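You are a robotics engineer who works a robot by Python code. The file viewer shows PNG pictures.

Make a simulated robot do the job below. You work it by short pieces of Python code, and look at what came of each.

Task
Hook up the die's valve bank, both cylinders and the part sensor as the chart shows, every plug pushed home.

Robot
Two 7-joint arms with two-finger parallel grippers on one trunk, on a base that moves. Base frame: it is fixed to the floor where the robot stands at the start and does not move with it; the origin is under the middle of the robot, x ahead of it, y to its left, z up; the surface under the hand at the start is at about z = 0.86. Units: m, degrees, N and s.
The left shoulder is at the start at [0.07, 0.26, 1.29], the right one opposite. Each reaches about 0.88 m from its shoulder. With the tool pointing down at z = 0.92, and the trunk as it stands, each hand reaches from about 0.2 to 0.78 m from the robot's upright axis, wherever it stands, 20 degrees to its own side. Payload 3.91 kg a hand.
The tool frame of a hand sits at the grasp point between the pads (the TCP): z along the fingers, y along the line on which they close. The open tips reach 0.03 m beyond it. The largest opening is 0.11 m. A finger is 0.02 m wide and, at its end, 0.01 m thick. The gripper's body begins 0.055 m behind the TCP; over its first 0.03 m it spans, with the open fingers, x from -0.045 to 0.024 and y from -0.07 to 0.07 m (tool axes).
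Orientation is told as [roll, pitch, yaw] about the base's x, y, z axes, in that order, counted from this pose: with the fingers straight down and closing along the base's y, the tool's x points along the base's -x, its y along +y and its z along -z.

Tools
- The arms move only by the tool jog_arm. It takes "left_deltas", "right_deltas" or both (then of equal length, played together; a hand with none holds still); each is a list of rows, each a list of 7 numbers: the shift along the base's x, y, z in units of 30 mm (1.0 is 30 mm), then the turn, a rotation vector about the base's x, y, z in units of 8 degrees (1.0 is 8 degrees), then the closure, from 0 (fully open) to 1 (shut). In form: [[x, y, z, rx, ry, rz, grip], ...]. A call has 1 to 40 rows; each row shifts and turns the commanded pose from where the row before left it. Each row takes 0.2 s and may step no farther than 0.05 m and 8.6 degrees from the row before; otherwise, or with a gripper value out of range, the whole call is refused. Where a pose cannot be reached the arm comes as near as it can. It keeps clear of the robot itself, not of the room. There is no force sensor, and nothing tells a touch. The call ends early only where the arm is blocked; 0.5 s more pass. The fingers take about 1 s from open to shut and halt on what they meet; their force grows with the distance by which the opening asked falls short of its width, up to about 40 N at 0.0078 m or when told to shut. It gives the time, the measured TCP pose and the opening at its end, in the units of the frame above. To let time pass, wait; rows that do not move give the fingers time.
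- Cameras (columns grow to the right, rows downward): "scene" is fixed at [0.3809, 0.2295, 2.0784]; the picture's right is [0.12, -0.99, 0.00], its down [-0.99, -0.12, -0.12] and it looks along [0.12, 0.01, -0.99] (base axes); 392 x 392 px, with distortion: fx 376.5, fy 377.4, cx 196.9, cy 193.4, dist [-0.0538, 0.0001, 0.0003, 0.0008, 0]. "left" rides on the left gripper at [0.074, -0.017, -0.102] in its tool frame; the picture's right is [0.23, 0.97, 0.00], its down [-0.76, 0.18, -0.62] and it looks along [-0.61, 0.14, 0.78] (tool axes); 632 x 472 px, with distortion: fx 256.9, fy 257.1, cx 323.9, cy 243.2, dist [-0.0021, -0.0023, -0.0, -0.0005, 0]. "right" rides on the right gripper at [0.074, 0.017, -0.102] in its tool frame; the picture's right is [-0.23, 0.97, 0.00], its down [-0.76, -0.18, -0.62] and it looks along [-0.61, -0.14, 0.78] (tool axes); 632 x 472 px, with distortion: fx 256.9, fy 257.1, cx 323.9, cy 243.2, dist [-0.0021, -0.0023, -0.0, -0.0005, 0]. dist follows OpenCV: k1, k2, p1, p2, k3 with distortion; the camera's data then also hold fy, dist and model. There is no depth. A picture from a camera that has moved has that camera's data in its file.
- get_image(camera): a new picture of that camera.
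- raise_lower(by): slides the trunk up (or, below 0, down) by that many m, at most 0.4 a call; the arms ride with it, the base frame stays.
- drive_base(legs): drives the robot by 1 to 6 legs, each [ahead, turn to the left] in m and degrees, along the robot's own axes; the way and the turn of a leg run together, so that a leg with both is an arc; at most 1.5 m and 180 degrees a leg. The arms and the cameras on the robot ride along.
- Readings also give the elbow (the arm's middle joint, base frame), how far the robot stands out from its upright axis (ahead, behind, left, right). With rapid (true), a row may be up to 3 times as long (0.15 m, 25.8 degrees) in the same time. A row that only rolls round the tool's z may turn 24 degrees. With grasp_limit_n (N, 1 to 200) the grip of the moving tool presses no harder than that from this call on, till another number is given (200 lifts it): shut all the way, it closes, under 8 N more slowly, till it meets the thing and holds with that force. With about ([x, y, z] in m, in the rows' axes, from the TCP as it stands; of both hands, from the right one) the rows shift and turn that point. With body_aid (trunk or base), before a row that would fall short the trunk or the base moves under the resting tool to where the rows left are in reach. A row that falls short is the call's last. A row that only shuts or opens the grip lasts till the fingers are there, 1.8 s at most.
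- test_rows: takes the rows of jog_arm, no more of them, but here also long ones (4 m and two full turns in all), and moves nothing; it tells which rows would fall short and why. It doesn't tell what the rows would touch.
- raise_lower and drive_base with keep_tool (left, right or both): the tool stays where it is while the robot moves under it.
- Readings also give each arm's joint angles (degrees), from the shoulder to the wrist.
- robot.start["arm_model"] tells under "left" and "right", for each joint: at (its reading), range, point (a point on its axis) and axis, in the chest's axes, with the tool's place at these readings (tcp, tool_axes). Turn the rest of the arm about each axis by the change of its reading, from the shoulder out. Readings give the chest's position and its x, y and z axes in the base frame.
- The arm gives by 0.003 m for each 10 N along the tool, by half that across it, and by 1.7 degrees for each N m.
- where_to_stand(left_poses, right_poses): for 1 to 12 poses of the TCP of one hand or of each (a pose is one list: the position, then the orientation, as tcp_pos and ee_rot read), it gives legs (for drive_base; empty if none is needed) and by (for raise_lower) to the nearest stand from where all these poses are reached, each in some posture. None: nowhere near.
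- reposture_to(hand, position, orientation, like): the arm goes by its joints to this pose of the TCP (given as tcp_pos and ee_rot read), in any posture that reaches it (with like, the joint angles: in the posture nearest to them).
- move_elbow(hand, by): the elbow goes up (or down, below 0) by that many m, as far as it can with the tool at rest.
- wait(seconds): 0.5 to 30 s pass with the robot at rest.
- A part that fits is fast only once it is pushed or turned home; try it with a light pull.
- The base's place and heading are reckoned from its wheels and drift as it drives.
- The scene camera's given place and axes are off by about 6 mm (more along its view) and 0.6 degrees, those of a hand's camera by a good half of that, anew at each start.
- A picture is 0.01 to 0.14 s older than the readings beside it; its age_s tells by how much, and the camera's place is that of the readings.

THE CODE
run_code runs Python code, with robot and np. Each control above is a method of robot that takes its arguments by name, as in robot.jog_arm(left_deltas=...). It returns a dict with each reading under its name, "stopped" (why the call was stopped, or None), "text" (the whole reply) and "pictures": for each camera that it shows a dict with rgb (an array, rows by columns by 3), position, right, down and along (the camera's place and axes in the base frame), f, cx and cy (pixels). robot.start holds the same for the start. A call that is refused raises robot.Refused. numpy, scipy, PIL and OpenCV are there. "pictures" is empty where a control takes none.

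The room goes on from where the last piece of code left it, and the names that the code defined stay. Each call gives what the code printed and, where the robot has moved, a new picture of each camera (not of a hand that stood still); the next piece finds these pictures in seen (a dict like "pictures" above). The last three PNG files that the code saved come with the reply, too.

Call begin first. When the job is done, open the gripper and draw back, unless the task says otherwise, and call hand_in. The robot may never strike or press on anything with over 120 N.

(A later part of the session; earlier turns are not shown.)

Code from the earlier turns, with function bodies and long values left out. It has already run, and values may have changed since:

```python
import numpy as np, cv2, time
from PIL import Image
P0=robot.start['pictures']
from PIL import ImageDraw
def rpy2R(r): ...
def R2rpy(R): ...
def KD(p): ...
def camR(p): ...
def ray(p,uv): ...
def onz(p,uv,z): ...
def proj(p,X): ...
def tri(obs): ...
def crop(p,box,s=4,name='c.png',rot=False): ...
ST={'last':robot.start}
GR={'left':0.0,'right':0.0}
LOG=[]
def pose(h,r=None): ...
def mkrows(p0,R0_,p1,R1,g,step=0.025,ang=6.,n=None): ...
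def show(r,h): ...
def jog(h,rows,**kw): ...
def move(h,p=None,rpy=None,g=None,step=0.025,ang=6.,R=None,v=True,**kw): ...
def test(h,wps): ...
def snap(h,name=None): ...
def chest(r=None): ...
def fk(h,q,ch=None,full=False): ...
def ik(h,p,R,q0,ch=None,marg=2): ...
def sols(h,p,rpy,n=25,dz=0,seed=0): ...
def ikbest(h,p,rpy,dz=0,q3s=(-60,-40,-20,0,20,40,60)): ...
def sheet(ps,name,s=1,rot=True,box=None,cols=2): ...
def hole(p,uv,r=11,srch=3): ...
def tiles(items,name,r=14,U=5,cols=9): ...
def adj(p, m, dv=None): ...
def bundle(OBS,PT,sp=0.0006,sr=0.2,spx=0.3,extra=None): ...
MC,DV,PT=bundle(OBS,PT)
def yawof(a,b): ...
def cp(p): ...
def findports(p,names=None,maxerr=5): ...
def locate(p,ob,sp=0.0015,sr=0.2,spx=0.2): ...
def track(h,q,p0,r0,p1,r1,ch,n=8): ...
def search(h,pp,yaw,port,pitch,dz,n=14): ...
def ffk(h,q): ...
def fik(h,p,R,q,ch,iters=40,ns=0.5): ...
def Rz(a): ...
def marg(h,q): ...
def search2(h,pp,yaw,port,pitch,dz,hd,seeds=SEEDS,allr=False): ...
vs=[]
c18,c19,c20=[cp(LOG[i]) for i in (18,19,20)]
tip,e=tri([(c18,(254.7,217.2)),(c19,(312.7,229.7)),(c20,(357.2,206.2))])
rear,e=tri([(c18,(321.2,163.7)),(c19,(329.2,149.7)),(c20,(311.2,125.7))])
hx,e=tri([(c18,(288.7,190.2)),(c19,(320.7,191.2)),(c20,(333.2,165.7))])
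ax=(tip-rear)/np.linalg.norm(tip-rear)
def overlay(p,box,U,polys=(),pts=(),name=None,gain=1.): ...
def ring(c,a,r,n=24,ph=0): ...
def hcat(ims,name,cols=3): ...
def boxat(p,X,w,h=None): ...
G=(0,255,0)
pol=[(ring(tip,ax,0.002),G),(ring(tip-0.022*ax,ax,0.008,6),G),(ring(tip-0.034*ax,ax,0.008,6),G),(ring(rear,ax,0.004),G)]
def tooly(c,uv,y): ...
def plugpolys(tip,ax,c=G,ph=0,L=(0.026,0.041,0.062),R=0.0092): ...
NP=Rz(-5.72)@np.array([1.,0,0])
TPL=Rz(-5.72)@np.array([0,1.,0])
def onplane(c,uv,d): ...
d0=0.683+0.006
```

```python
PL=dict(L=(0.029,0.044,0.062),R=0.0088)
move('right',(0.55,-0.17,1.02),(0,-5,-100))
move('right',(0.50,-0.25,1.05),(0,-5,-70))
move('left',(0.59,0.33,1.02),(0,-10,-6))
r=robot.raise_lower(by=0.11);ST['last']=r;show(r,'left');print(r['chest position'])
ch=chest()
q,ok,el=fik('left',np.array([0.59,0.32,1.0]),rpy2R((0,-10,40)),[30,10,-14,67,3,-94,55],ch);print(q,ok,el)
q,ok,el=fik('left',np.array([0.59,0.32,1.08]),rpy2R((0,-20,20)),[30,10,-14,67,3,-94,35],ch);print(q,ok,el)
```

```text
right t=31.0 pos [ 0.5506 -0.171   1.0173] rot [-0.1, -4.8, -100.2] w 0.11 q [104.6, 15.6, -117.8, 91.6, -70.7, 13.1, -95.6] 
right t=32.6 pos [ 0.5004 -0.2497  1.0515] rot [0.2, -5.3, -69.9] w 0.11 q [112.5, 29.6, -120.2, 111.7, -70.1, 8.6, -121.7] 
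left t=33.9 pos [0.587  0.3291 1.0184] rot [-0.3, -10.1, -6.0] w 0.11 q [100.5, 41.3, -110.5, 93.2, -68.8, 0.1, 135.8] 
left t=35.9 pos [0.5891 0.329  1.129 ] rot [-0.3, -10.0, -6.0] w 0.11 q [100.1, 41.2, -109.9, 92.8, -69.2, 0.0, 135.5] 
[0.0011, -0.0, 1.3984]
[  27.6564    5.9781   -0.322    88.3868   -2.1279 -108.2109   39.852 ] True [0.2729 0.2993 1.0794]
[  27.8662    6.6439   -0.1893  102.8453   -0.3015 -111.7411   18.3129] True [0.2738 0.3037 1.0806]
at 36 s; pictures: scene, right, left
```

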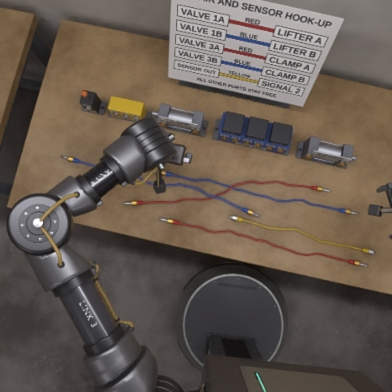

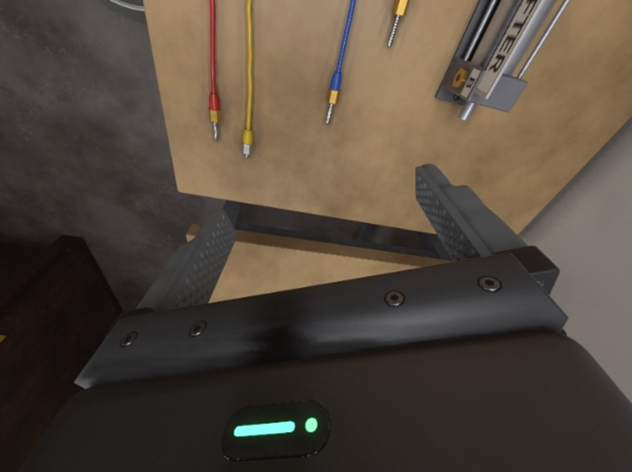

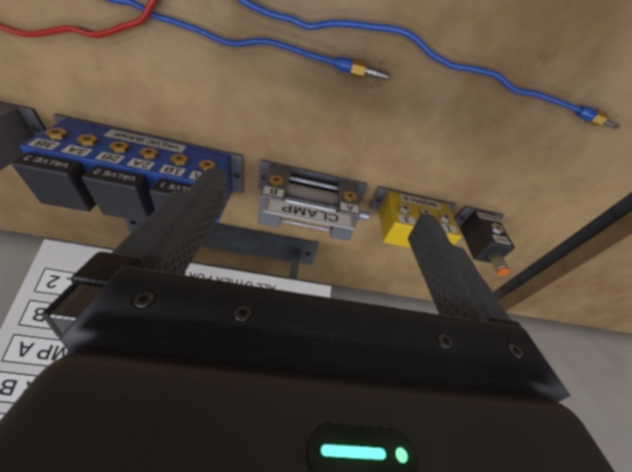

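```python
def repo(h,p,rpy,like):
    r=robot.reposture_to(hand=h,position=[float(x) for x in p],orientation=[float(x) for x in rpy],like=[float(x) for x in like]);ST['last']=r;show(r,h);print(r[h+'_elbow']);return r
pL=snap('left');c=cp(pL)
print('B2l tip',onz(c,(389,77),0.869),'rear',onz(c,(337,63),0.869))
repo('left',(0.59,0.33,1.08),(0,-25,0),[28,7,0,100,0,-106,0])
test('left',[((0.60,0.32,0.97),(0,-15,30)),((0.60,0.32,0.93),(0,-10,85)),((0.60,0.32,0.89),(0,-10,85)),((0.60,0.32,0.94),(0,-10,85)),((0.64,0.145,0.932),(0,-10,-5.7)),((0.69,0.139,0.932),(0,-10,-5.7))])
```

```text
B2l tip [0.5834 0.3914 0.869 ] rear [0.5779 0.3294 0.869 ]
Traceback (most recent call last):
  File "code17", line 6, in <module>
    repo('left',(0.59,0.33,1.08),(0,-25,0),[28,7,0,100,0,-106,0])
    ~~~~^^^^^^^^^^^^^^^^^^^^^^^^^^^^^^^^^^^^^^^^^^^^^^^^^^^^^^^^^
  File "code17", line 3, in repo
    r=robot.reposture_to(hand=h,position=[float(x) for x in p],orientation=[float(x) for x in rpy],like=[float(x) for x in like]);ST['last']=r;show(r,h);print(r[h+'_elbow']);return r
Refused: it found no way there; nothing moved
at 36 s; pictures: scene
```

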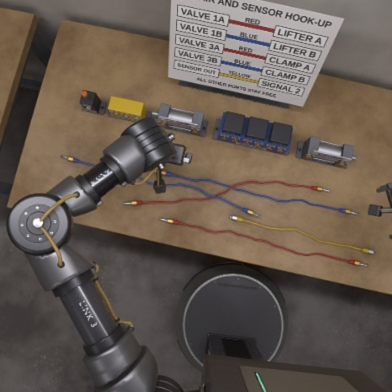

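```python
def qnow(h): return np.array(ST['last'][h+'_joint angles'],float)
def jpath(h,q0,q1,ch=None):
    c,Rc=ch or chest();P=np.array([c+Rc@ffk(h,q0*(1-s)+q1*s)[0] for s in np.linspace(0,1,21)])
    L=P[0]+np.outer(np.linspace(0,1,21),P[-1]-P[0])
    return dict(dev=round(np.linalg.norm(P-L,axis=1).max(),3),sink=round(min(P[0,2],P[-1,2])-P[:,2].min(),3),lo=P.min(0).round(2),hi=P.max(0).round(2))
ch=chest()
for p,r in [((0.59,0.33,1.08),(0,-25,0)),((0.6,0.33,1.0),(0,-25,0)),((0.62,0.33,1.1),(0,-50,0)),((0.6,0.33,1.0),(0,-15,60)),((0.6,0.33,1.02),(0,-20,85))]:
    q,ok,el=fik('left',np.array(p),rpy2R(r),[30,10,-14,67,3,-94,r[2]],ch);print(p,r,q.round(),ok,jpath('left',qnow('left'),q))
def swivel(h,p,r,q,ch,sgn=1,n=80):
    out=[];prev=None
    for i in range(n):
        P,Rq,pts,axs=ffk(h,q);J=np.vstack([np.cross(axs,P-pts).T,0.3*axs.T]);nv=np.linalg.svd(J)[2][-1]
        if prev is None: nv*=np.sign(nv[2])*sgn
        elif nv@prev<0: nv=-nv
        prev=nv;q,ok,el=fik(h,np.array(p),rpy2R(r),q+nv*5,ch,10,0)
        out.append(np.r_[q,el])
        if marg(h,q)<1 or not ok: break
    return np.array(out)
for p,r in [((0.62,0.33,1.1),(0,-50,0)),((0.62,0.33,1.08),(0,-30,0))]:
    q,ok,el=fik('left',np.array(p),rpy2R(r),qnow('left'),ch,ns=0);print(swivel('left',p,r,q,ch)[::4].round(2))
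```

```text
(0.59, 0.33, 1.08) (0, -25, 0) [  26.    2.    9.  106.    5. -107.  -14.] True {'dev': np.float64(0.359), 'sink': np.float64(0.0), 'lo': array([0.59, 0.05, 1.08]), 'hi': array([0.72, 0.33, 1.32])}
(0.6, 0.33, 1.0) (0, -25, 0) [ 22.  -1.  12.  96.   2. -93. -14.] True {'dev': np.float64(0.372), 'sink': np.float64(0.0), 'lo': array([0.59, 0.04, 1.  ]), 'hi': array([0.74, 0.33, 1.28])}
(0.62, 0.33, 1.1) (0, -50, 0) [ 24. -14.  27. 111.  -5. -81. -25.] True {'dev': np.float64(0.447), 'sink': np.float64(0.0), 'lo': array([ 0.59, -0.04,  1.1 ]), 'hi': array([0.71, 0.33, 1.41])}
(0.6, 0.33, 1.0) (0, -15, 60) [  30.   11.  -11.   86.    5. -107.   61.] True {'dev': np.float64(0.289), 'sink': np.float64(0.0), 'lo': array([0.59, 0.13, 1.  ]), 'hi': array([0.76, 0.33, 1.21])}
(0.6, 0.33, 1.02) (0, -20, 85) [  35.   14.  -19.   82.    5. -114.   90.] True {'dev': np.float64(0.267), 'sink': np.float64(0.0), 'lo': array([0.59, 0.16, 1.02]), 'hi': array([0.76, 0.33, 1.21])}
[[  83.41   53.81 -106.48  109.99  -29.88  -47.52  123.21    0.32    0.55    1.36]
 [  72.96   55.12  -91.04  109.74  -34.85  -48.87  118.33    0.3     0.55    1.33]
 [  62.39   54.82  -75.57  109.47  -39.61  -50.4   113.48    0.29    0.55    1.29]
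 [  52.15   52.9   -60.14  109.16  -44.43  -52.2   108.35    0.28    0.55    1.26]
 [  42.76   49.16  -44.9   108.79  -49.54  -54.44  102.56    0.27    0.53    1.22]
 [  34.88   43.4   -30.1   108.34  -55.03  -57.29   95.77    0.26    0.51    1.18]
 [  29.08   35.69  -16.1   107.83  -60.67  -60.86   87.73    0.25    0.47    1.14]
 [  25.61   26.54   -3.08  107.31  -65.81  -65.09   78.3     0.25    0.43    1.11]
 [  24.21   16.77    8.89  106.93  -69.34  -69.73   67.19    0.25    0.37    1.08]
 [  24.21    7.42   19.38  106.93  -69.31  -74.21   53.86    0.25    0.32    1.07]
 [  24.53   -0.15   26.82  107.53  -63.63  -77.6    38.51    0.25    0.27    1.07]
 [  24.44   -5.37   30.29  108.5   -53.11  -79.53   22.98    0.25    0.24    1.07]
 [  24.05   -8.86   30.87  109.43  -40.14  -80.52    8.28    0.25    0.22    1.07]
 [  23.69  -11.27   29.8   110.14  -26.08  -81.01   -5.65    0.25    0.2     1.07]
 [  23.64  -12.97   27.88  110.55  -11.51  -81.23  -19.1     0.24    0.19    1.07]
 [  24.06  -14.2    25.7   110.64    3.25  -81.27  -32.34    0.25    0.18    1.07]
 [  25.1   -15.21   23.79  110.41   17.98  -81.16  -45.65    0.25    0.17    1.08]
 [  26.87  -16.24   22.68  109.86   32.39  -80.83  -59.3     0.26    0.17    1.08]
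 [  29.49  -17.61   23.05  109.04   46.05  -80.16  -73.52    0.27    0.16    1.1 ]
 [  33.21  -19.75   25.93  108.07   58.07  -78.84  -88.48    0.29    0.14    1.11]]
[[  89.28   46.15 -106.53   98.79  -53.26  -26.19  137.07    0.35    0.51    1.39]
 [  80.27   47.37  -91.35   97.83  -60.71  -29.71  132.87    0.35    0.52    1.35]
 [  71.2    46.96  -76.1    96.76  -67.92  -33.67  128.88    0.34    0.52    1.32]
 [  62.57   44.94  -60.93   95.54  -75.23  -38.23  125.01    0.33    0.51    1.28]
 [  54.95   41.25  -46.02   94.09  -82.96  -43.62  121.22    0.33    0.49    1.24]]
at 36 s; pictures: none, as the robot has not moved
```

```python
move('left',(0.62,0.33,1.1),(0,-50,0))
r=robot.move_elbow(hand='left',by=-0.3);ST['last']=r;show(r,'left');print(r['left_elbow'])
```

```text
left t=37.8 pos [0.6184 0.3307 1.1006] rot [0.2, -49.9, 0.0] w 0.11 q [87.3, 53.1, -110.8, 110.8, -30.2, -47.4, 126.2] 
left t=41.0 pos [0.6184 0.3305 1.1005] rot [0.1, -49.9, 0.0] w 0.11 q [25.3, 12.3, 14.6, 107.1, -74.8, -72.6, 65.5] 
[0.2516, 0.3501, 1.073]
at 41 s; pictures: scene, left
```

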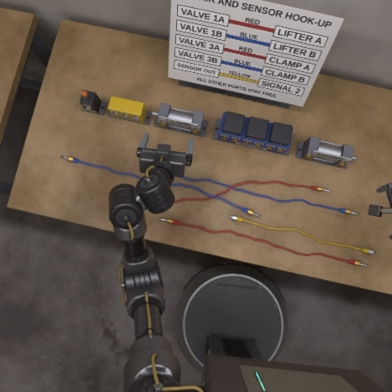

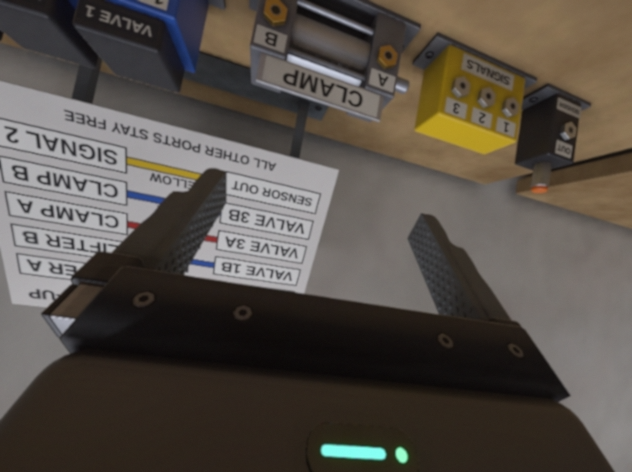

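```python
ch=chest()
q,ok,el=fik('left',np.array((0.58,0.33,1.0)),rpy2R((0,-20,20)),[26,8,-2,92,0,-100,20],ch);print(q.round(),ok,jpath('left',qnow('left'),q))
repo('left',(0.58,0.33,1.0),(0,-20,20),q)
test('left',[((0.58,0.34,0.93),(0,-10,85)),((0.58,0.345,0.89),(0,-10,85)),((0.58,0.345,0.94),(0,-10,85)),((0.64,0.145,0.932),(0,-10,-5.7)),((0.69,0.139,0.932),(0,-10,-5.7))])
```

```text
[  21.    7.    1.   98.    1. -100.   18.] True {'dev': np.float64(0.031), 'sink': np.float64(0.0), 'lo': array([0.58, 0.33, 1.  ]), 'hi': array([0.63, 0.34, 1.1 ])}
left t=43.3 pos [0.5793 0.3299 0.9997] rot [0.0, -19.9, 19.9] w 0.11 q [21.1, 6.9, 0.6, 98.3, 0.8, -100.6, 17.2] 
[0.2357, 0.3029, 1.0541]
every row is in reach
at 43 s; pictures: scene, left
```

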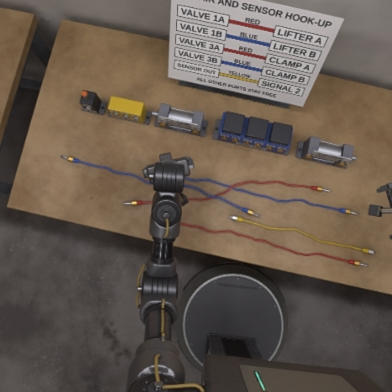

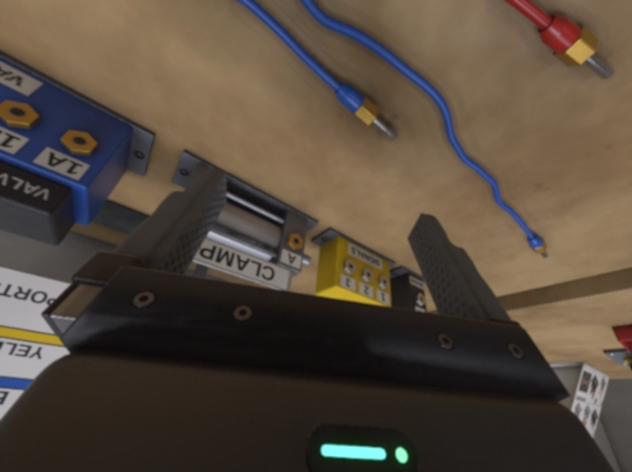

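```python
def gw(w): return 1-w/0.11
v1=snap('left')
move('left',(0.585,0.345,0.93),(0,-10,50),g=gw(0.06));v2=snap('left')
move('left',(0.58,0.345,0.915),(0,-10,85),g=gw(0.04));v3=snap('left')
TIP=np.array([0.5834,0.3914,0.8695]);AXs=np.array([0.0055,0.062,0]);AXs/=np.linalg.norm(AXs)
def gridim(p,box,U,polys=(),pts=(),gain=1.3,stepg=10):
    im=overlay(p,box,U,polys,pts,gain=gain);d=ImageDraw.Draw(im)
    for x in range((box[0]//stepg+1)*stepg,box[2],stepg):
        X=(x-box[0]+.5)*U;d.line([(X,0),(X,6)],fill=(255,255,255));
        if x%(2*stepg)==0: d.text((X-8,7),str(x),fill=(255,255,255))
    for y in range((box[1]//stepg+1)*stepg,box[3],stepg):
        Y=(y-box[1]+.5)*U;d.line([(0,Y),(6,Y)],fill=(255,255,255))
        if y%(2*stepg)==0: d.text((8,Y-5),str(y),fill=(255,255,255))
    d.text((im.width-60,im.height-14),'%s %s'%(p.get('id'),box[:2]),fill=(255,255,0))
    return im
hcat([gridim(cp(v),boxat(cp(v),TIP-0.033*AXs,48,55),6,plugpolys(TIP,AXs,**PL)) for v in (v1,v2,v3)],'a.png')
print([boxat(cp(v),TIP-0.033*AXs,48,55) for v in (v1,v2,v3)])
```

```text
left t=45.2 pos [0.5848 0.3447 0.9315] rot [0.0, -10.0, 50.2] w 0.0604 q [25.1, 8.4, -5.0, 78.9, 13.7, -97.5, 38.3] 
left t=46.7 pos [0.5812 0.3447 0.9138] rot [0.1, -10.1, 85.1] w 0.0401 q [28.4, 9.5, -13.3, 71.1, 29.4, -99.1, 63.4] 
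[(318, 59, 414, 169), (295, 127, 391, 237), (277, 146, 373, 256)]
at 47 s; pictures: scene, left, a.png
```

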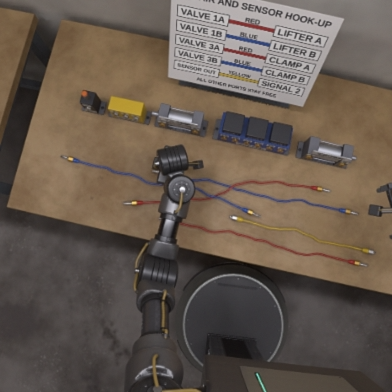

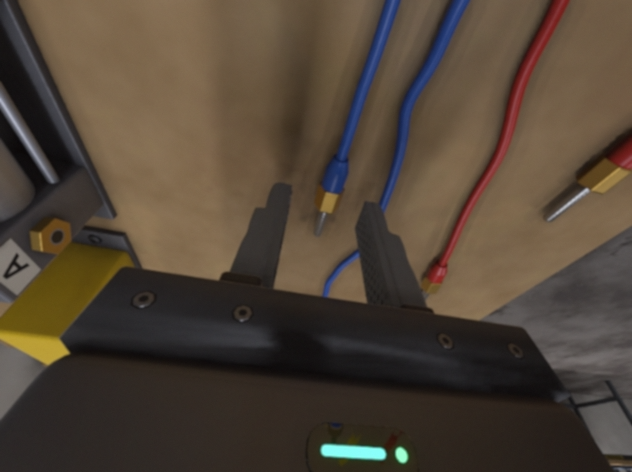

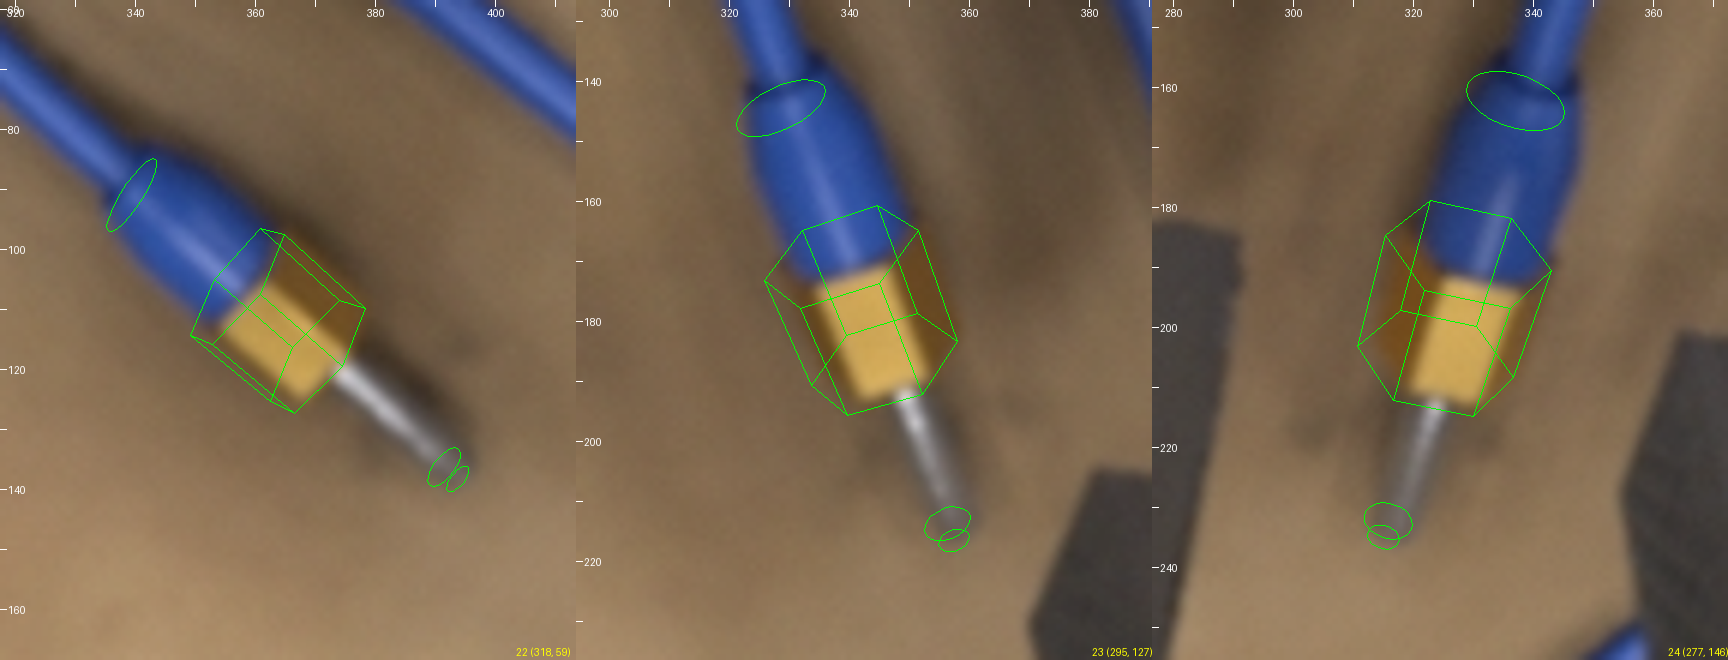

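```python
cs=[cp(v) for v in (v1,v2,v3)]
ht,e=tri(list(zip(cs,[(365,115),(343.7,181.7),(328.3,202.5)])));print(ht,e)
tp,e=tri(list(zip(cs,[(393.5,136.5),(358,215.5),(317,234)])));print(tp,e)
rr,e=tri(list(zip(cs,[(338,88.5),(329.5,141.5),(340.5,159)])));print(rr,e)
print([onz(cs[2],u,z) for u,z in [((317,234),.869),((340.5,159),.869),((328.3,202.5),.8765)]])
move('right',(0.50,-0.22,1.12),(0,0,-70))
rows=[[0,0,0,0,0,-230/8/20,0]]*20
print(robot.test_rows(right_deltas=rows)['text'])
r=jog('right',rows);show(r,'right')
test('right',[((0.585,0.0,0.945),(0,-45,62))])
```

```text
[0.579  0.3551 0.8744] [0.0003, 0.0004, 0.0001]
[0.5822 0.3897 0.8701] [0.0002, 0.0004, 0.0002]
[0.5765 0.3275 0.8701] [0.0002, 0.0004, 0.0005]
[array([0.5821, 0.3906, 0.869 ]), array([0.5763, 0.3276, 0.869 ]), array([0.5791, 0.3535, 0.8765])]
right t=48.0 pos [ 0.4992 -0.22    1.1224] rot [-0.2, 0.2, -69.9] w 0.11 q [106.5, 28.1, -120.0, 108.6, -64.6, 7.1, -121.9] 
every row is in reach
right t=52.4 pos [ 0.4989 -0.2201  1.1221] rot [-0.3, 0.2, 59.8] w 0.11 q [102.5, 29.7, -113.3, 108.3, -70.7, 4.9, 107.4] 
every row is in reach
at 52 s; pictures: scene, right
```

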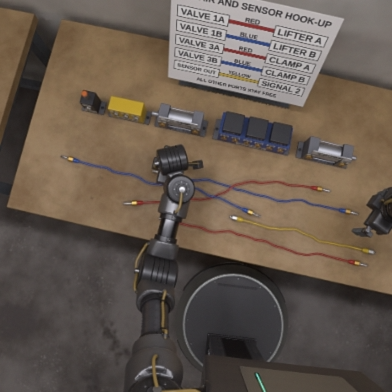

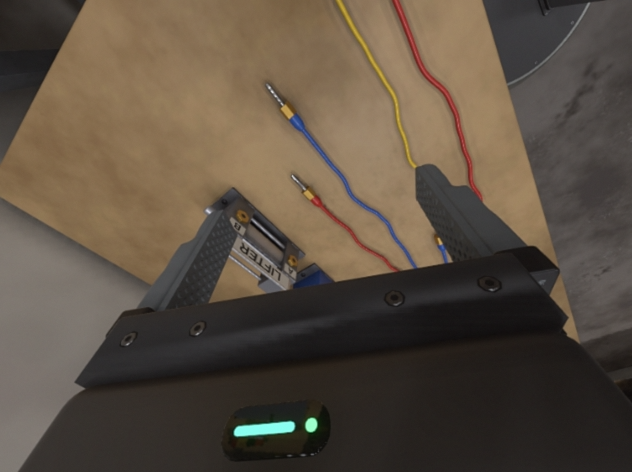

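```python
move('right',(0.585,0.0,0.95),(0,-45,62))
def est(h,p=None):
    # best guess of the TCP: mean of reading and camera-derived pose
    p=p or snap(h);c=cp(p);return (c['tcp']+pose(h)[0])/2,c['R'],p
def rel(h,d,g=None,step=0.02,rv=(0,0,0),**kw):
    d=np.array(d,float);n=int(max(1,np.ceil(np.linalg.norm(d)/step),np.ceil(np.linalg.norm(rv)/5)));g=GR[h] if g is None else g
    return jog(h,[list(d/n/0.03)+list(np.array(rv)/n/8)+[g]]*n,**kw)
def goto(h,p,R,g=None,step=0.02,**kw):
    p0,Rc,_=est(h);g=GR[h] if g is None else g
    r=jog(h,mkrows(p0,Rc,np.array(p),R,g,step,6),**kw);show(r,h);return r
def graspose(tip,yaw,pitch=-10,back=0.042,ztcp=0.892):
    ax=Rz(yaw)@np.array([1.,0,0]);R=rpy2R((0,pitch,yaw));Gp=np.array([tip[0],tip[1],0.869])-back*ax
    s=(ztcp-0.869)/-R[2,2];return Gp-s*R[:,2],R
TIP=np.array([0.5822,0.390,0.869]);yaw=84.8
P,R=graspose(TIP,yaw);print(P)
goto('left',P+[0,0,0.005],R,step=0.008)
def shift(p0,p1,box):
    a=cv2.cvtColor(p0['rgb'],cv2.COLOR_RGB2GRAY).astype(np.float32);b=cv2.cvtColor(p1['rgb'],cv2.COLOR_RGB2GRAY).astype(np.float32)
    x0,y0,x1,y1=box;m=12
    r=cv2.matchTemplate(b[y0-m:y1+m,x0-m:x1+m],a[y0:y1,x0:x1],cv2.TM_CCOEFF_NORMED);iy,ix=np.unravel_index(r.argmax(),r.shape)
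    sp=lambda l,c,rr:0.5*(l-rr)/(l-2*c+rr)
    if 0<ix<2*m and 0<iy<2*m: return np.array([ix-m+sp(*r[iy,ix-1:ix+2]),iy-m+sp(*r[iy-1:iy+2,ix])]).round(2),round(float(r.max()),3)
    return np.array([ix-m,iy-m]),round(float(r.max()),3)
p0=snap('left');c=cp(p0);u=proj(c,TIP-0.037*Rz(yaw)[:,0]+[0,0,0.007]).astype(int);box=(u[0]-15,u[1]-18,u[0]+15,u[1]+18)
print('px per mm',proj(c,TIP-0.037*Rz(yaw)[:,0]+[0,0,0.008])-proj(c,TIP-0.037*Rz(yaw)[:,0]+[0,0,0.007]))
for i in range(5):
    r=rel('left',(0,0,-0.0015));e,_,p=est('left');print(e,shift(p0,p,box),r['stopped'])
```

```text
right t=55.3 pos [ 0.5859 -0.0021  0.9472] rot [-0.1, -45.0, 62.2] w 0.11 q [67.3, 18.6, -107.6, 78.9, -15.6, -9.6, 76.4] 
[0.578  0.3441 0.892 ]
left t=56.6 pos [0.5773 0.344  0.896 ] rot [0.2, -10.2, 84.9] w 0.0401 q [27.6, 8.4, -12.0, 68.8, 29.1, -95.8, 62.8] 
px per mm [-0.0716  1.2278]
[0.5763 0.3433 0.8947] (array([0.21, 0.87]), 0.995) None
[0.5773 0.3435 0.8932] (array([0.73, 2.29]), 0.99) None
[0.5785 0.344  0.8924] (array([2.61, 5.05]), 0.99) None
[0.5785 0.3439 0.8924] (array([2.78, 5.23]), 0.991) None
[0.5783 0.3439 0.8924] (array([2.35, 5.32]), 0.989) None
at 59 s; pictures: scene, right, left
```

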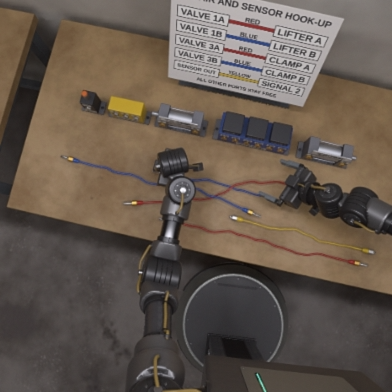

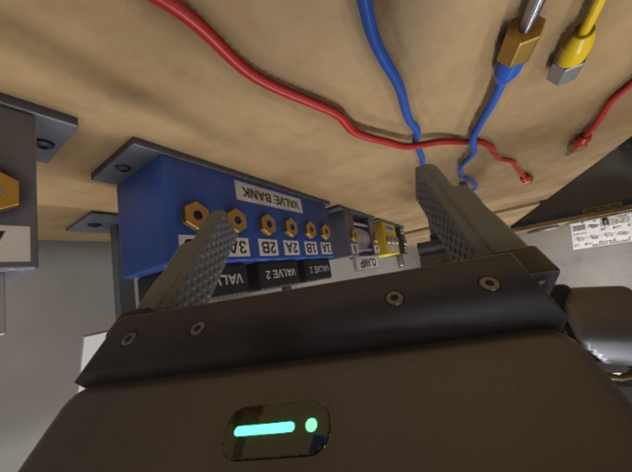

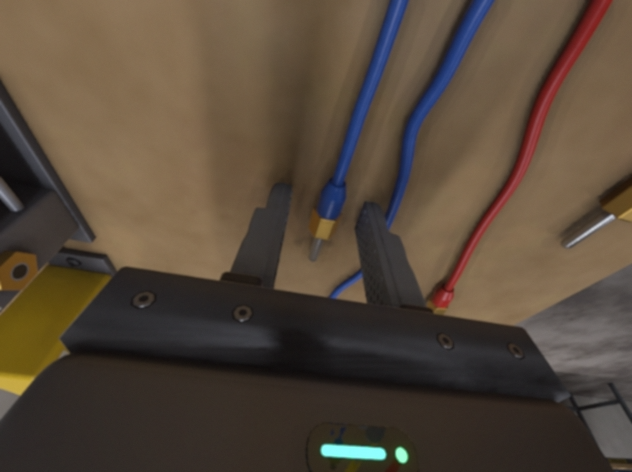

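```python
for i in range(5):
    r=rel('left',(0,0,0.001));e,_,p=est('left');s=shift(p0,p,box);print(e,s,r['stopped'])
    if s[0][1]<4.6: break
c=cp(p)
fing=lambda c,w:[(np.array([c['tcp']+c['R']@np.array(x) for x in [(0.009,s*w/2,-0.02),(0.009,s*w/2,0.0275),(-0.009,s*w/2,0.0275),(-0.009,s*w/2,-0.02)]]),(255,255,0)) for s in (-1,1)]
gridim(c,(250,160,410,300),6,plugpolys(TIP,Rz(yaw)[:,0],**PL)+fing(c,0.04)).save('a.png')
```

```text
[0.5783 0.344  0.8924] (array([2.34, 5.31]), 0.989) None
[0.5773 0.3442 0.8915] (array([1.76, 4.98]), 0.995) None
[0.5763 0.345  0.8906] (array([0.07, 4.02]), 0.994) None
at 60 s; pictures: scene, a.png
```

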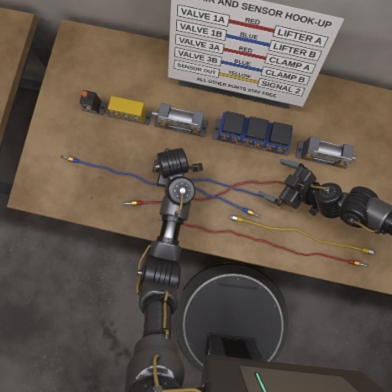

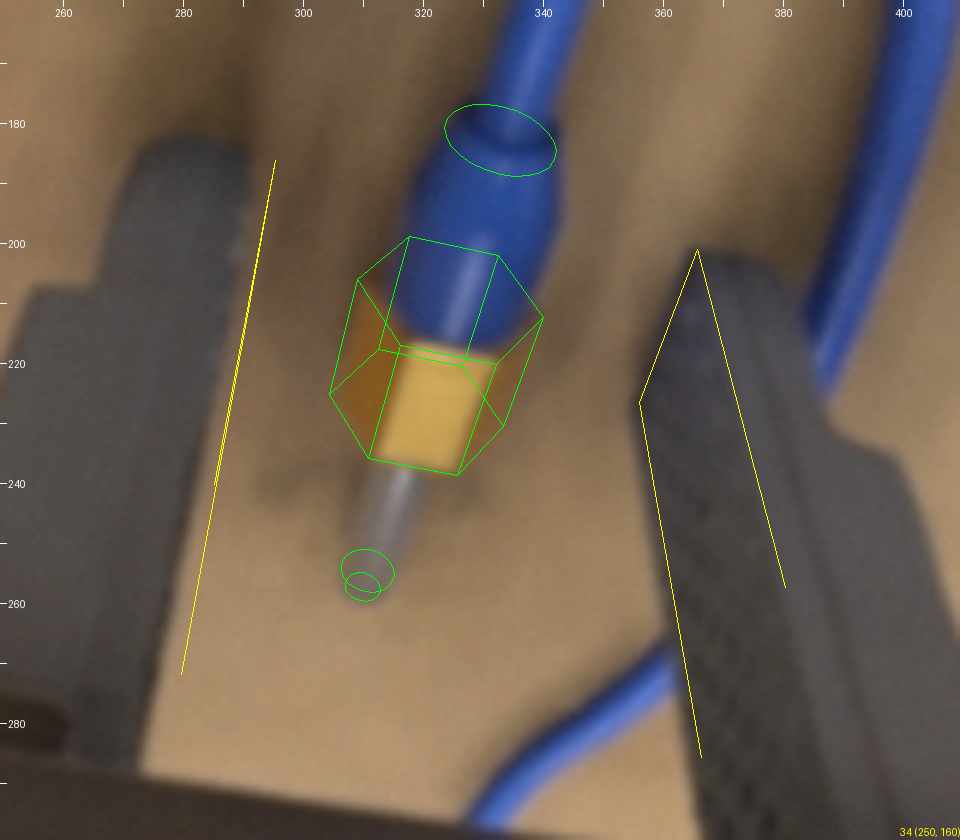

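```python
rel('left',(0,0,0.0004))
r=jog('left',[[0,0,0,0,0,0,gw(0.024)]]);pa=snap('left');show(r,'left')
r=jog('left',[[0,0,0,0,0,0,1.0]]);r=jog('left',[[0,0,0,0,0,0,1.0]]*2);pb=snap('left');show(r,'left')
r=rel('left',(0,0,0.02),step=0.007);pc=snap('left');show(r,'left')
hcat([gridim(cp(v),(275,160,375,290),6,gain=1.5) for v in (pa,pb,pc)],'a.png')
```

```text
left t=61.5 pos [0.5785 0.3443 0.8928] rot [0.2, -10.2, 84.9] w 0.0242 q [27.6, 8.2, -11.7, 68.0, 29.0, -95.0, 62.7] 
left t=62.8 pos [0.5788 0.3443 0.8925] rot [0.2, -10.2, 84.9] w 0.0155 q [27.6, 8.2, -11.6, 67.9, 29.0, -95.0, 62.7] 
left t=63.8 pos [0.5773 0.3447 0.9115] rot [0.2, -10.2, 85.0] w 0.0155 q [27.7, 9.6, -13.4, 71.6, 29.7, -98.9, 63.1]
at 64 s; pictures: scene, left, a.png
```

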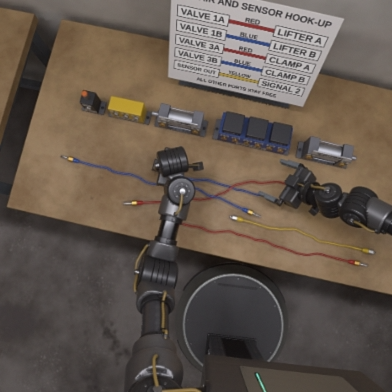

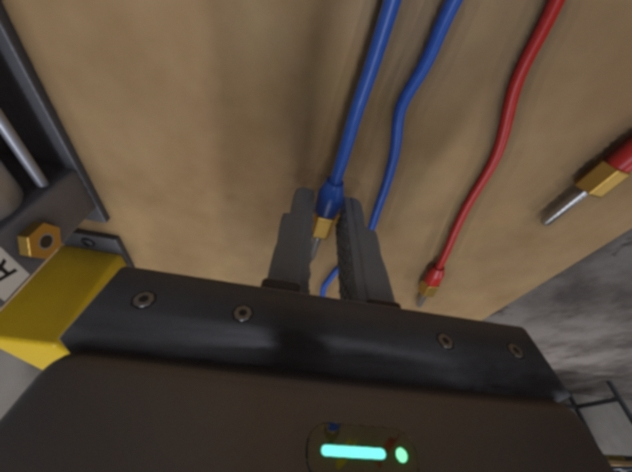

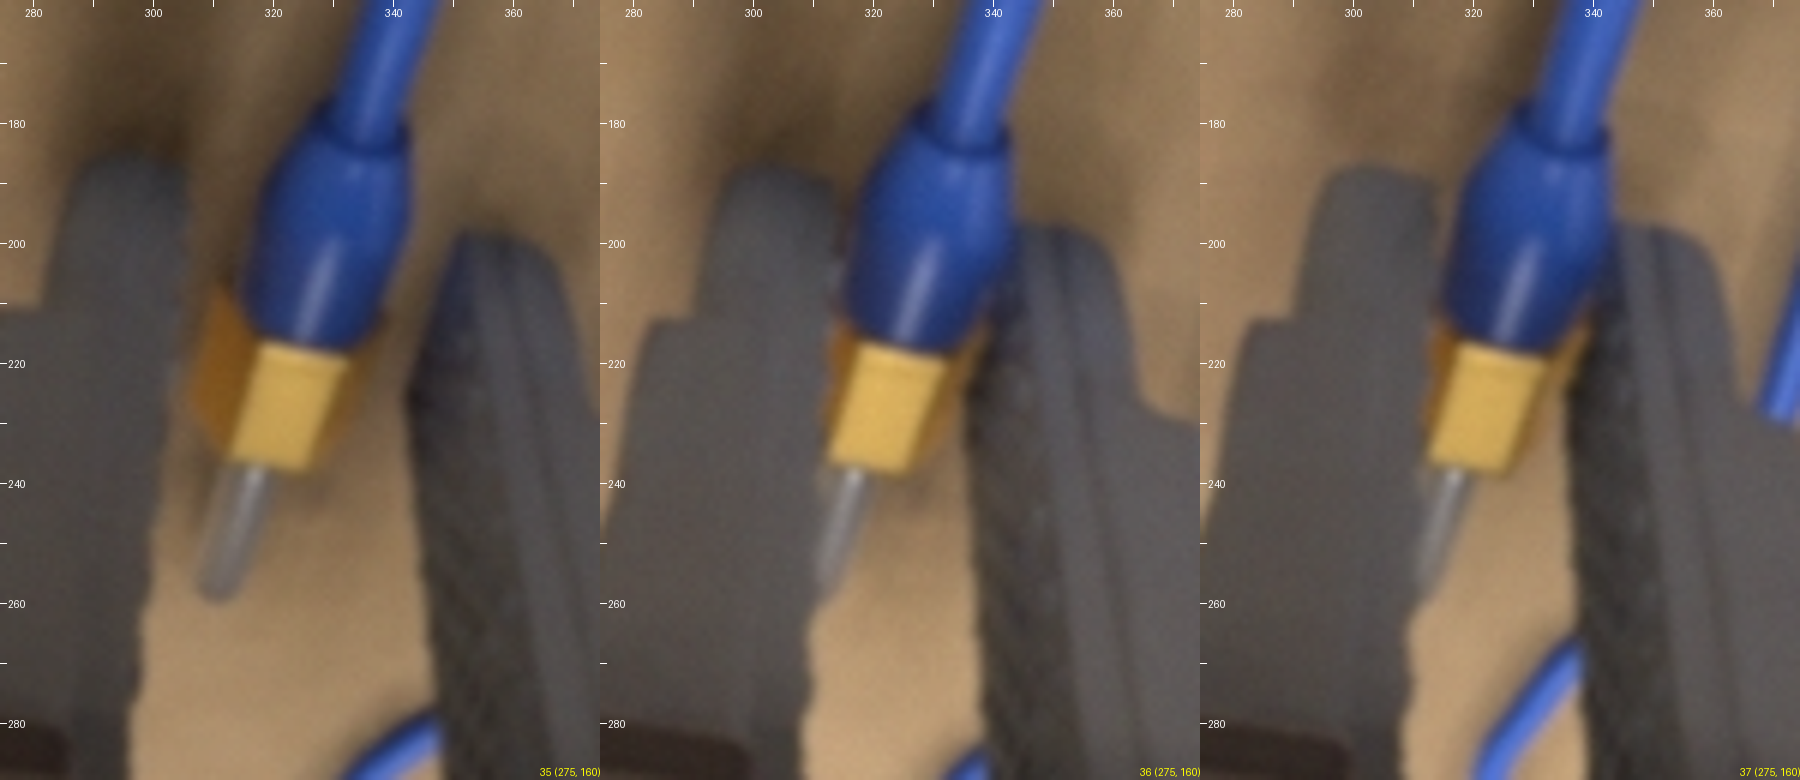

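```python
YAW=-5.72
def inhand(tip,yaw,tcp,R):
    t=R.T@(np.array(tip)-tcp);t[1]=0;a=R.T@Rz(yaw)[:,0];a[1]=0;return t,a/np.linalg.norm(a)
HT,HA=inhand([0.5822,0.390,0.8697],84.9,np.array([0.578,0.3442,0.8925]),rpy2R((0.2,-10.2,84.9)));print(HT,HA)
def portpose(port,gap,HT,HA,dz=0,dy=0):
    pitch=-np.degrees(np.arctan2(-HA[2],-HA[0]))
    R=rpy2R((0,pitch,YAW));assert abs((R@HA)[2])<1e-3,(R@HA)
    return PT[port]-gap*NP+dy*TPL+[0,0,dz]-R@HT,R
P,R=portpose('V1B',0.025,HT,HA);print(P,R2rpy(R))
move('left',(0.59,0.33,0.945),(0,-10,60))
move('left',(0.61,0.27,0.945),(0,-10,10))
goto('left',P,R)
l=snap('left');rr=snap('right')
```

```text
[-0.0412  0.      0.0306] [-0.9842  0.      0.1771]
Traceback (most recent call last):
  File "code26", line 10, in <module>
    P,R=portpose('V1B',0.025,HT,HA);print(P,R2rpy(R))
        ~~~~~~~~^^^^^^^^^^^^^^^^^^^
  File "code26", line 8, in portpose
    R=rpy2R((0,pitch,YAW));assert abs((R@HA)[2])<1e-3,(R@HA)
                                  ^^^^^^^^^^^^^^^^^^^
AssertionError: [ 0.9326 -0.0934 -0.3486]
at 64 s; pictures: none, as the robot has not moved
```

```python
def portpose(port,gap,HT,HA,dz=0,dy=0):
    pitch=-np.degrees(np.arctan2(HA[2],-HA[0]))
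    R=rpy2R((0,pitch,YAW));assert abs((R@HA)[2])<1e-3,(R@HA)
    return PT[port]-gap*NP+dy*TPL+[0,0,dz]-R@HT,R
P,R=portpose('V1B',0.025,HT,HA);print(P,R2rpy(R))
move('left',(0.59,0.33,0.945),(0,-10,60))
move('left',(0.61,0.27,0.945),(0,-10,10))
goto('left',P,R)
l=snap('left');rr=snap('right')
hcat([gridim(cp(l),(260,160,400,300),5,gain=1.5),gridim(cp(rr),(250,170,450,310),5,gain=1.5)],'a.png')
```

```text
[0.6293 0.1451 0.9331] [  0.     -10.1999  -5.72  ]
left t=65.2 pos [0.5897 0.3293 0.9464] rot [-0.1, -9.9, 59.8] w 0.0155 q [27.5, 8.9, -10.2, 78.7, 19.4, -101.1, 46.4] 
left t=67.4 pos [0.6101 0.271  0.9449] rot [0.0, -9.8, 9.8] w 0.0155 q [27.4, 1.3, -0.5, 78.4, -1.8, -96.1, 11.7] 
left t=69.4 pos [0.6305 0.1431 0.9327] rot [0.0, -10.4, -5.8] w 0.0155 q [32.1, -5.5, -10.9, 67.5, -4.3, -89.7, 10.7]
at 69 s; pictures: scene, left, a.png
```

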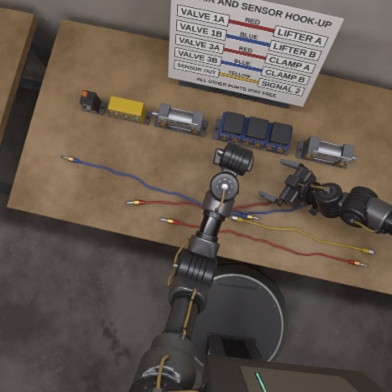

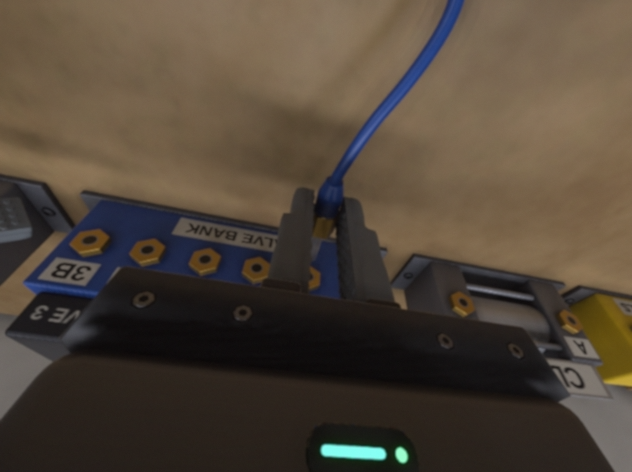

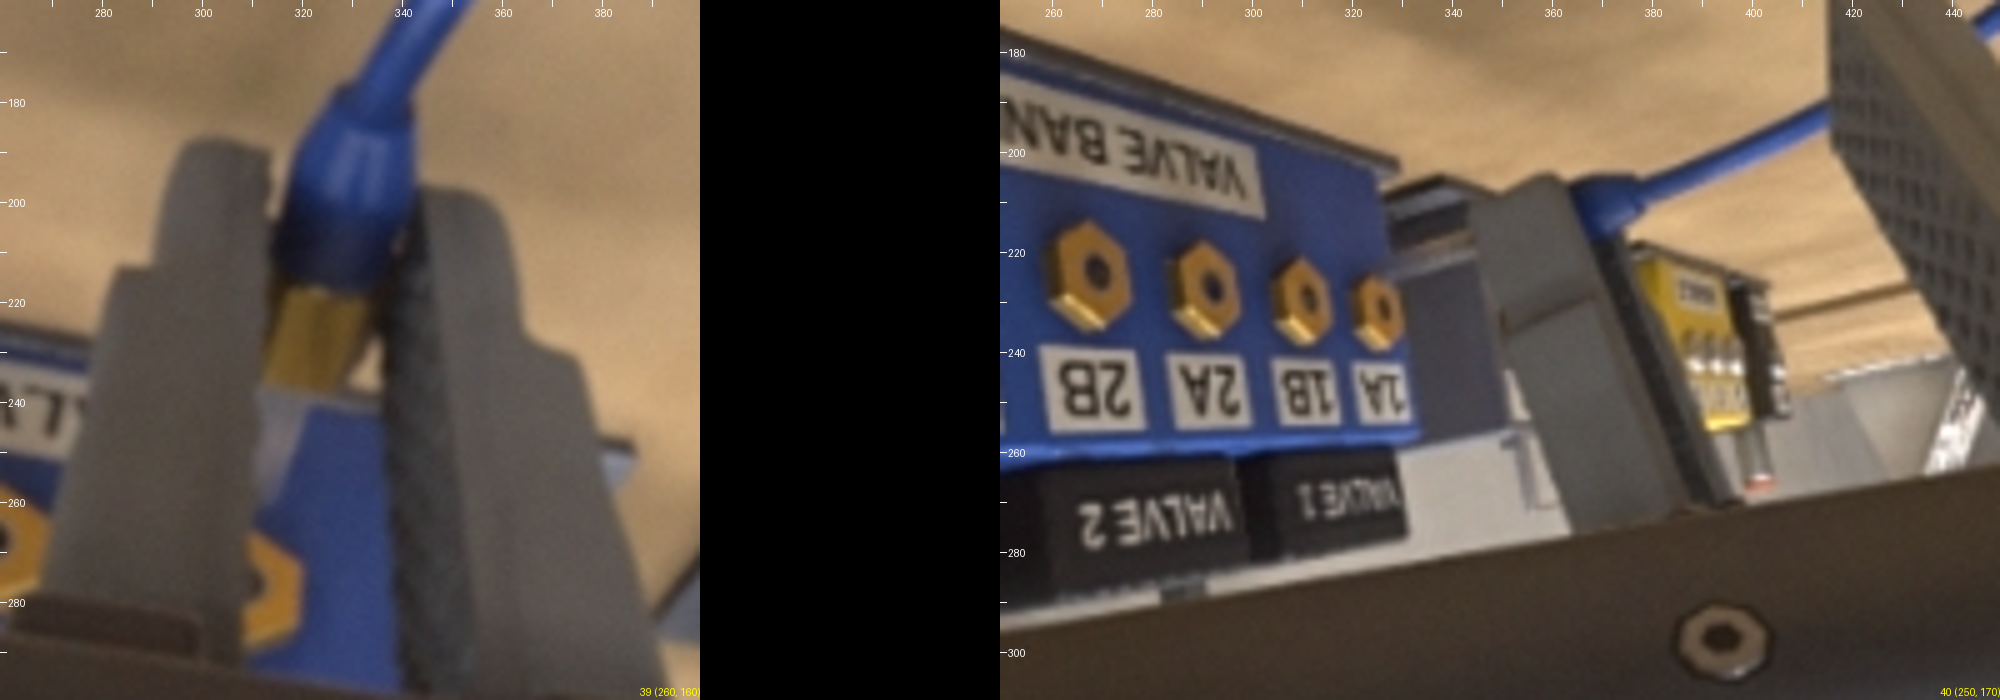

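```python
def loc(h,vis,p=None,v=True,maxerr=6):
    p=p or snap(h);ob=findports(p,vis,maxerr)
    q,dv,e=locate(p,ob);q['ob']=ob
    if v: print(h,'loc',list(ob),'dv mm',(dv[:3]*1000).round(1),'deg',np.degrees(dv[3:]).round(2),'maxres %.2f'%e)
    return q
def off(X,port):
    d=(X-PT[port])*1000;return np.array([d@NP,d@TPL,d[2]]).round(2)
def tipof(q): return q['tcp']+q['R']@HT,q['R']@HA
ql=loc('left',['V3B','V3A','V2B','V2A','CB','CA'],l);qr=loc('right',['V3B','V2B','V2A','V1B','V1A'],rr)
T,A=tipof(ql);print(off(T,'V1B'),A,R2rpy(ql['R']))
P,R=portpose('V1B',0.008,HT,HA)
rel('left',P-ql['tcp'],step=0.006)
ql=loc('left',['V3B','V3A','V2B','V2A','CB','CA']);qr=loc('right',['V3B','V2B','V2A','V1B'])
T,A=tipof(ql);print(off(T,'V1B'),A)
def stem(T,A,c=G,L=0.029,r=0.003): return [(ring(T,A,r*0.67),c),(ring(T-L*A,A,r),c),(np.array([T,T+0.012*A]),(255,0,0))]
hcat([gridim(ql,(280,170,370,290),8,plugpolys(T,A,**PL),[(PT['V1B'],(255,0,0))],gain=1.6),gridim(qr,boxat(qr,T-0.015*A,50,40),10,stem(T,A),[(PT['V1B'],(255,0,0))],gain=1.6)],'a.png')
```

```text
left loc ['V3B', 'V3A', 'V2B', 'V2A', 'CB', 'CA'] dv mm [-1.4  0.7  0.2] deg [-0.12  0.02  0.35] maxres 0.21
right loc ['V3B', 'V2B', 'V2A', 'V1B', 'V1A'] dv mm [-1.  -0.6  0.2] deg [-0.05  0.01  0.05] maxres 0.34
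[-23.18  -0.77  -0.47] [ 0.9952 -0.0977  0.0029] [ -0.0897 -10.3642  -5.5887]
left loc ['V3B', 'V3A', 'V2B', 'V2A', 'CB', 'CA'] dv mm [-0.6  0.8  0.1] deg [ 0.05 -0.    0.13] maxres 0.22
right loc ['V3B', 'V2B', 'V2A', 'V1B'] dv mm [-1.  -0.5  0.2] deg [-0.03  0.01  0.1 ] maxres 0.38
[-9.18  0.98 -0.04] [ 0.9952 -0.0977  0.0024]
at 70 s; pictures: scene, left, a.png
```

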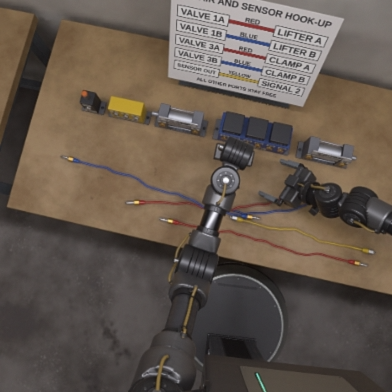

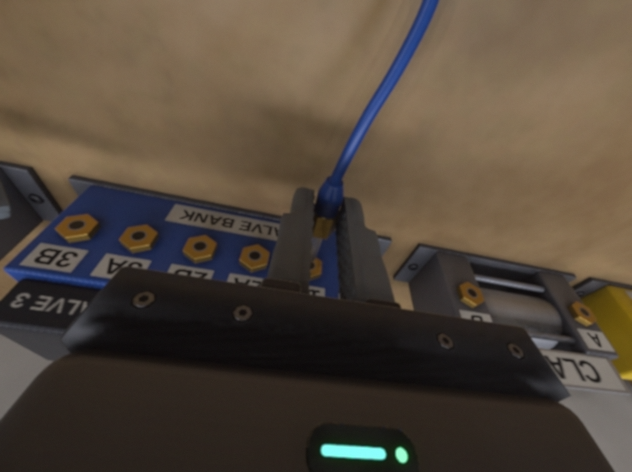

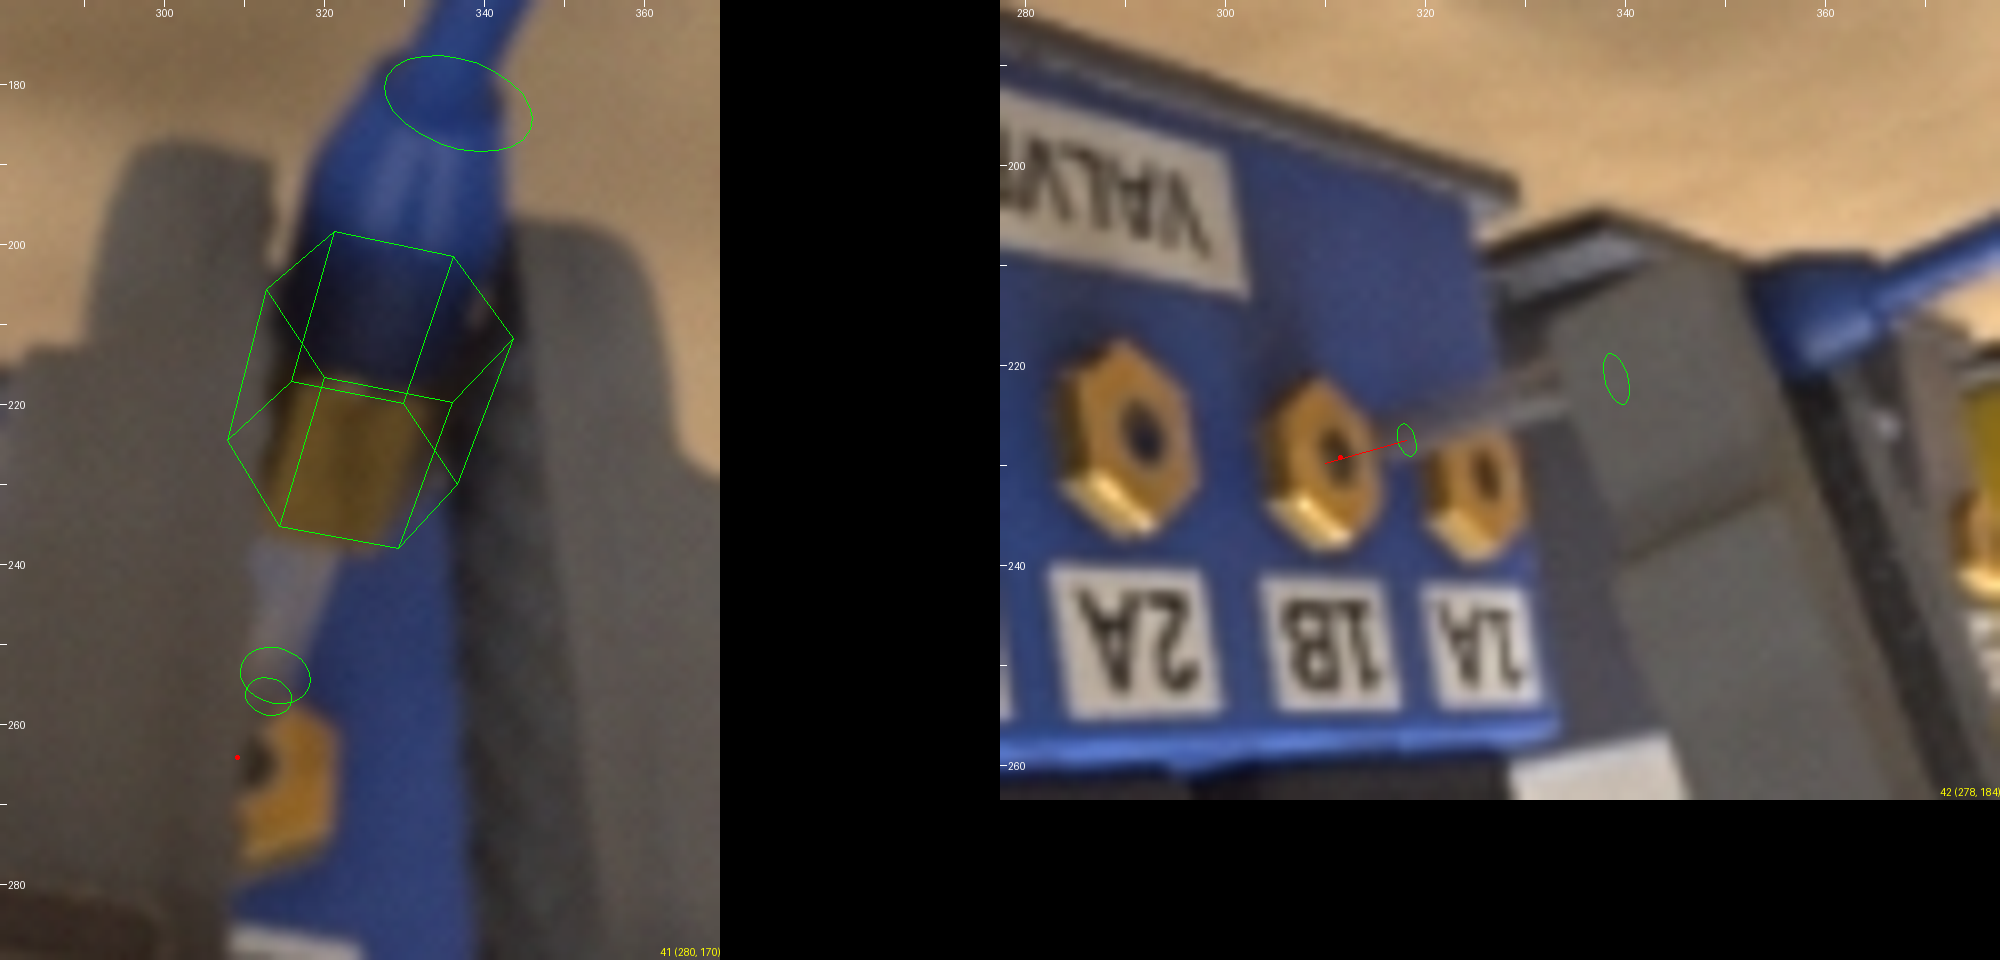

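```python
HT[1]=-0.0014
VIS=['V3B','V3A','V2B','V2A','CB','CA'];VISR=['V3B','V2B','V2A']
def servo(port,gap,vis,n=4,tol=0.35,gain=0.8,h='left'):
    for i in range(n):
        q=loc(h,vis,v=False);T,A=tipof(q);o=off(T,port);print('tip',o,'yaw %.2f pitch %.2f'%(np.degrees(np.arctan2(A[1],A[0])),np.degrees(np.arcsin(A[2]))),len(q['ob']))
        e=np.array([-gap*1000,0,0])-o
        if np.abs(e[1:]).max()<tol and abs(e[0])<1.0: return q
        rel(h,(e[0]*NP+gain*e[1]*TPL+[0,0,gain*e[2]])/1000,step=0.006)
    q=loc(h,vis,v=False);print('tip',off(tipof(q)[0],port));return q
def view2(ql,port,visr,name='a.png'):
    T,A=tipof(ql);ims=[gridim(ql,(280,170,370,290),7,plugpolys(T,A,**PL),[(PT[port],(255,0,0))],gain=1.6)]
    if visr:
        qr=loc('right',visr,v=False);ims.append(gridim(qr,boxat(qr,PT[port]-0.015*NP,50,40),10,stem(T,A),[(PT[port],(255,0,0))],gain=1.6))
    o=Image.new('RGB',(sum(i.width for i in ims),840));x=0
    for i in ims: o.paste(i,(x,0));x+=i.width
    o.save(name)
ql=servo('V1B',0.004,VIS);view2(ql,'V1B',VISR)
```

```text
tip [-9.17 -0.41 -0.04] yaw -5.61 pitch 0.14 6
tip [-3.32  0.85 -0.72] yaw -5.61 pitch 0.04 6
tip [-3.94 -0.21 -0.12] yaw -5.61 pitch 0.12 6
at 72 s; pictures: scene, left, a.png
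```

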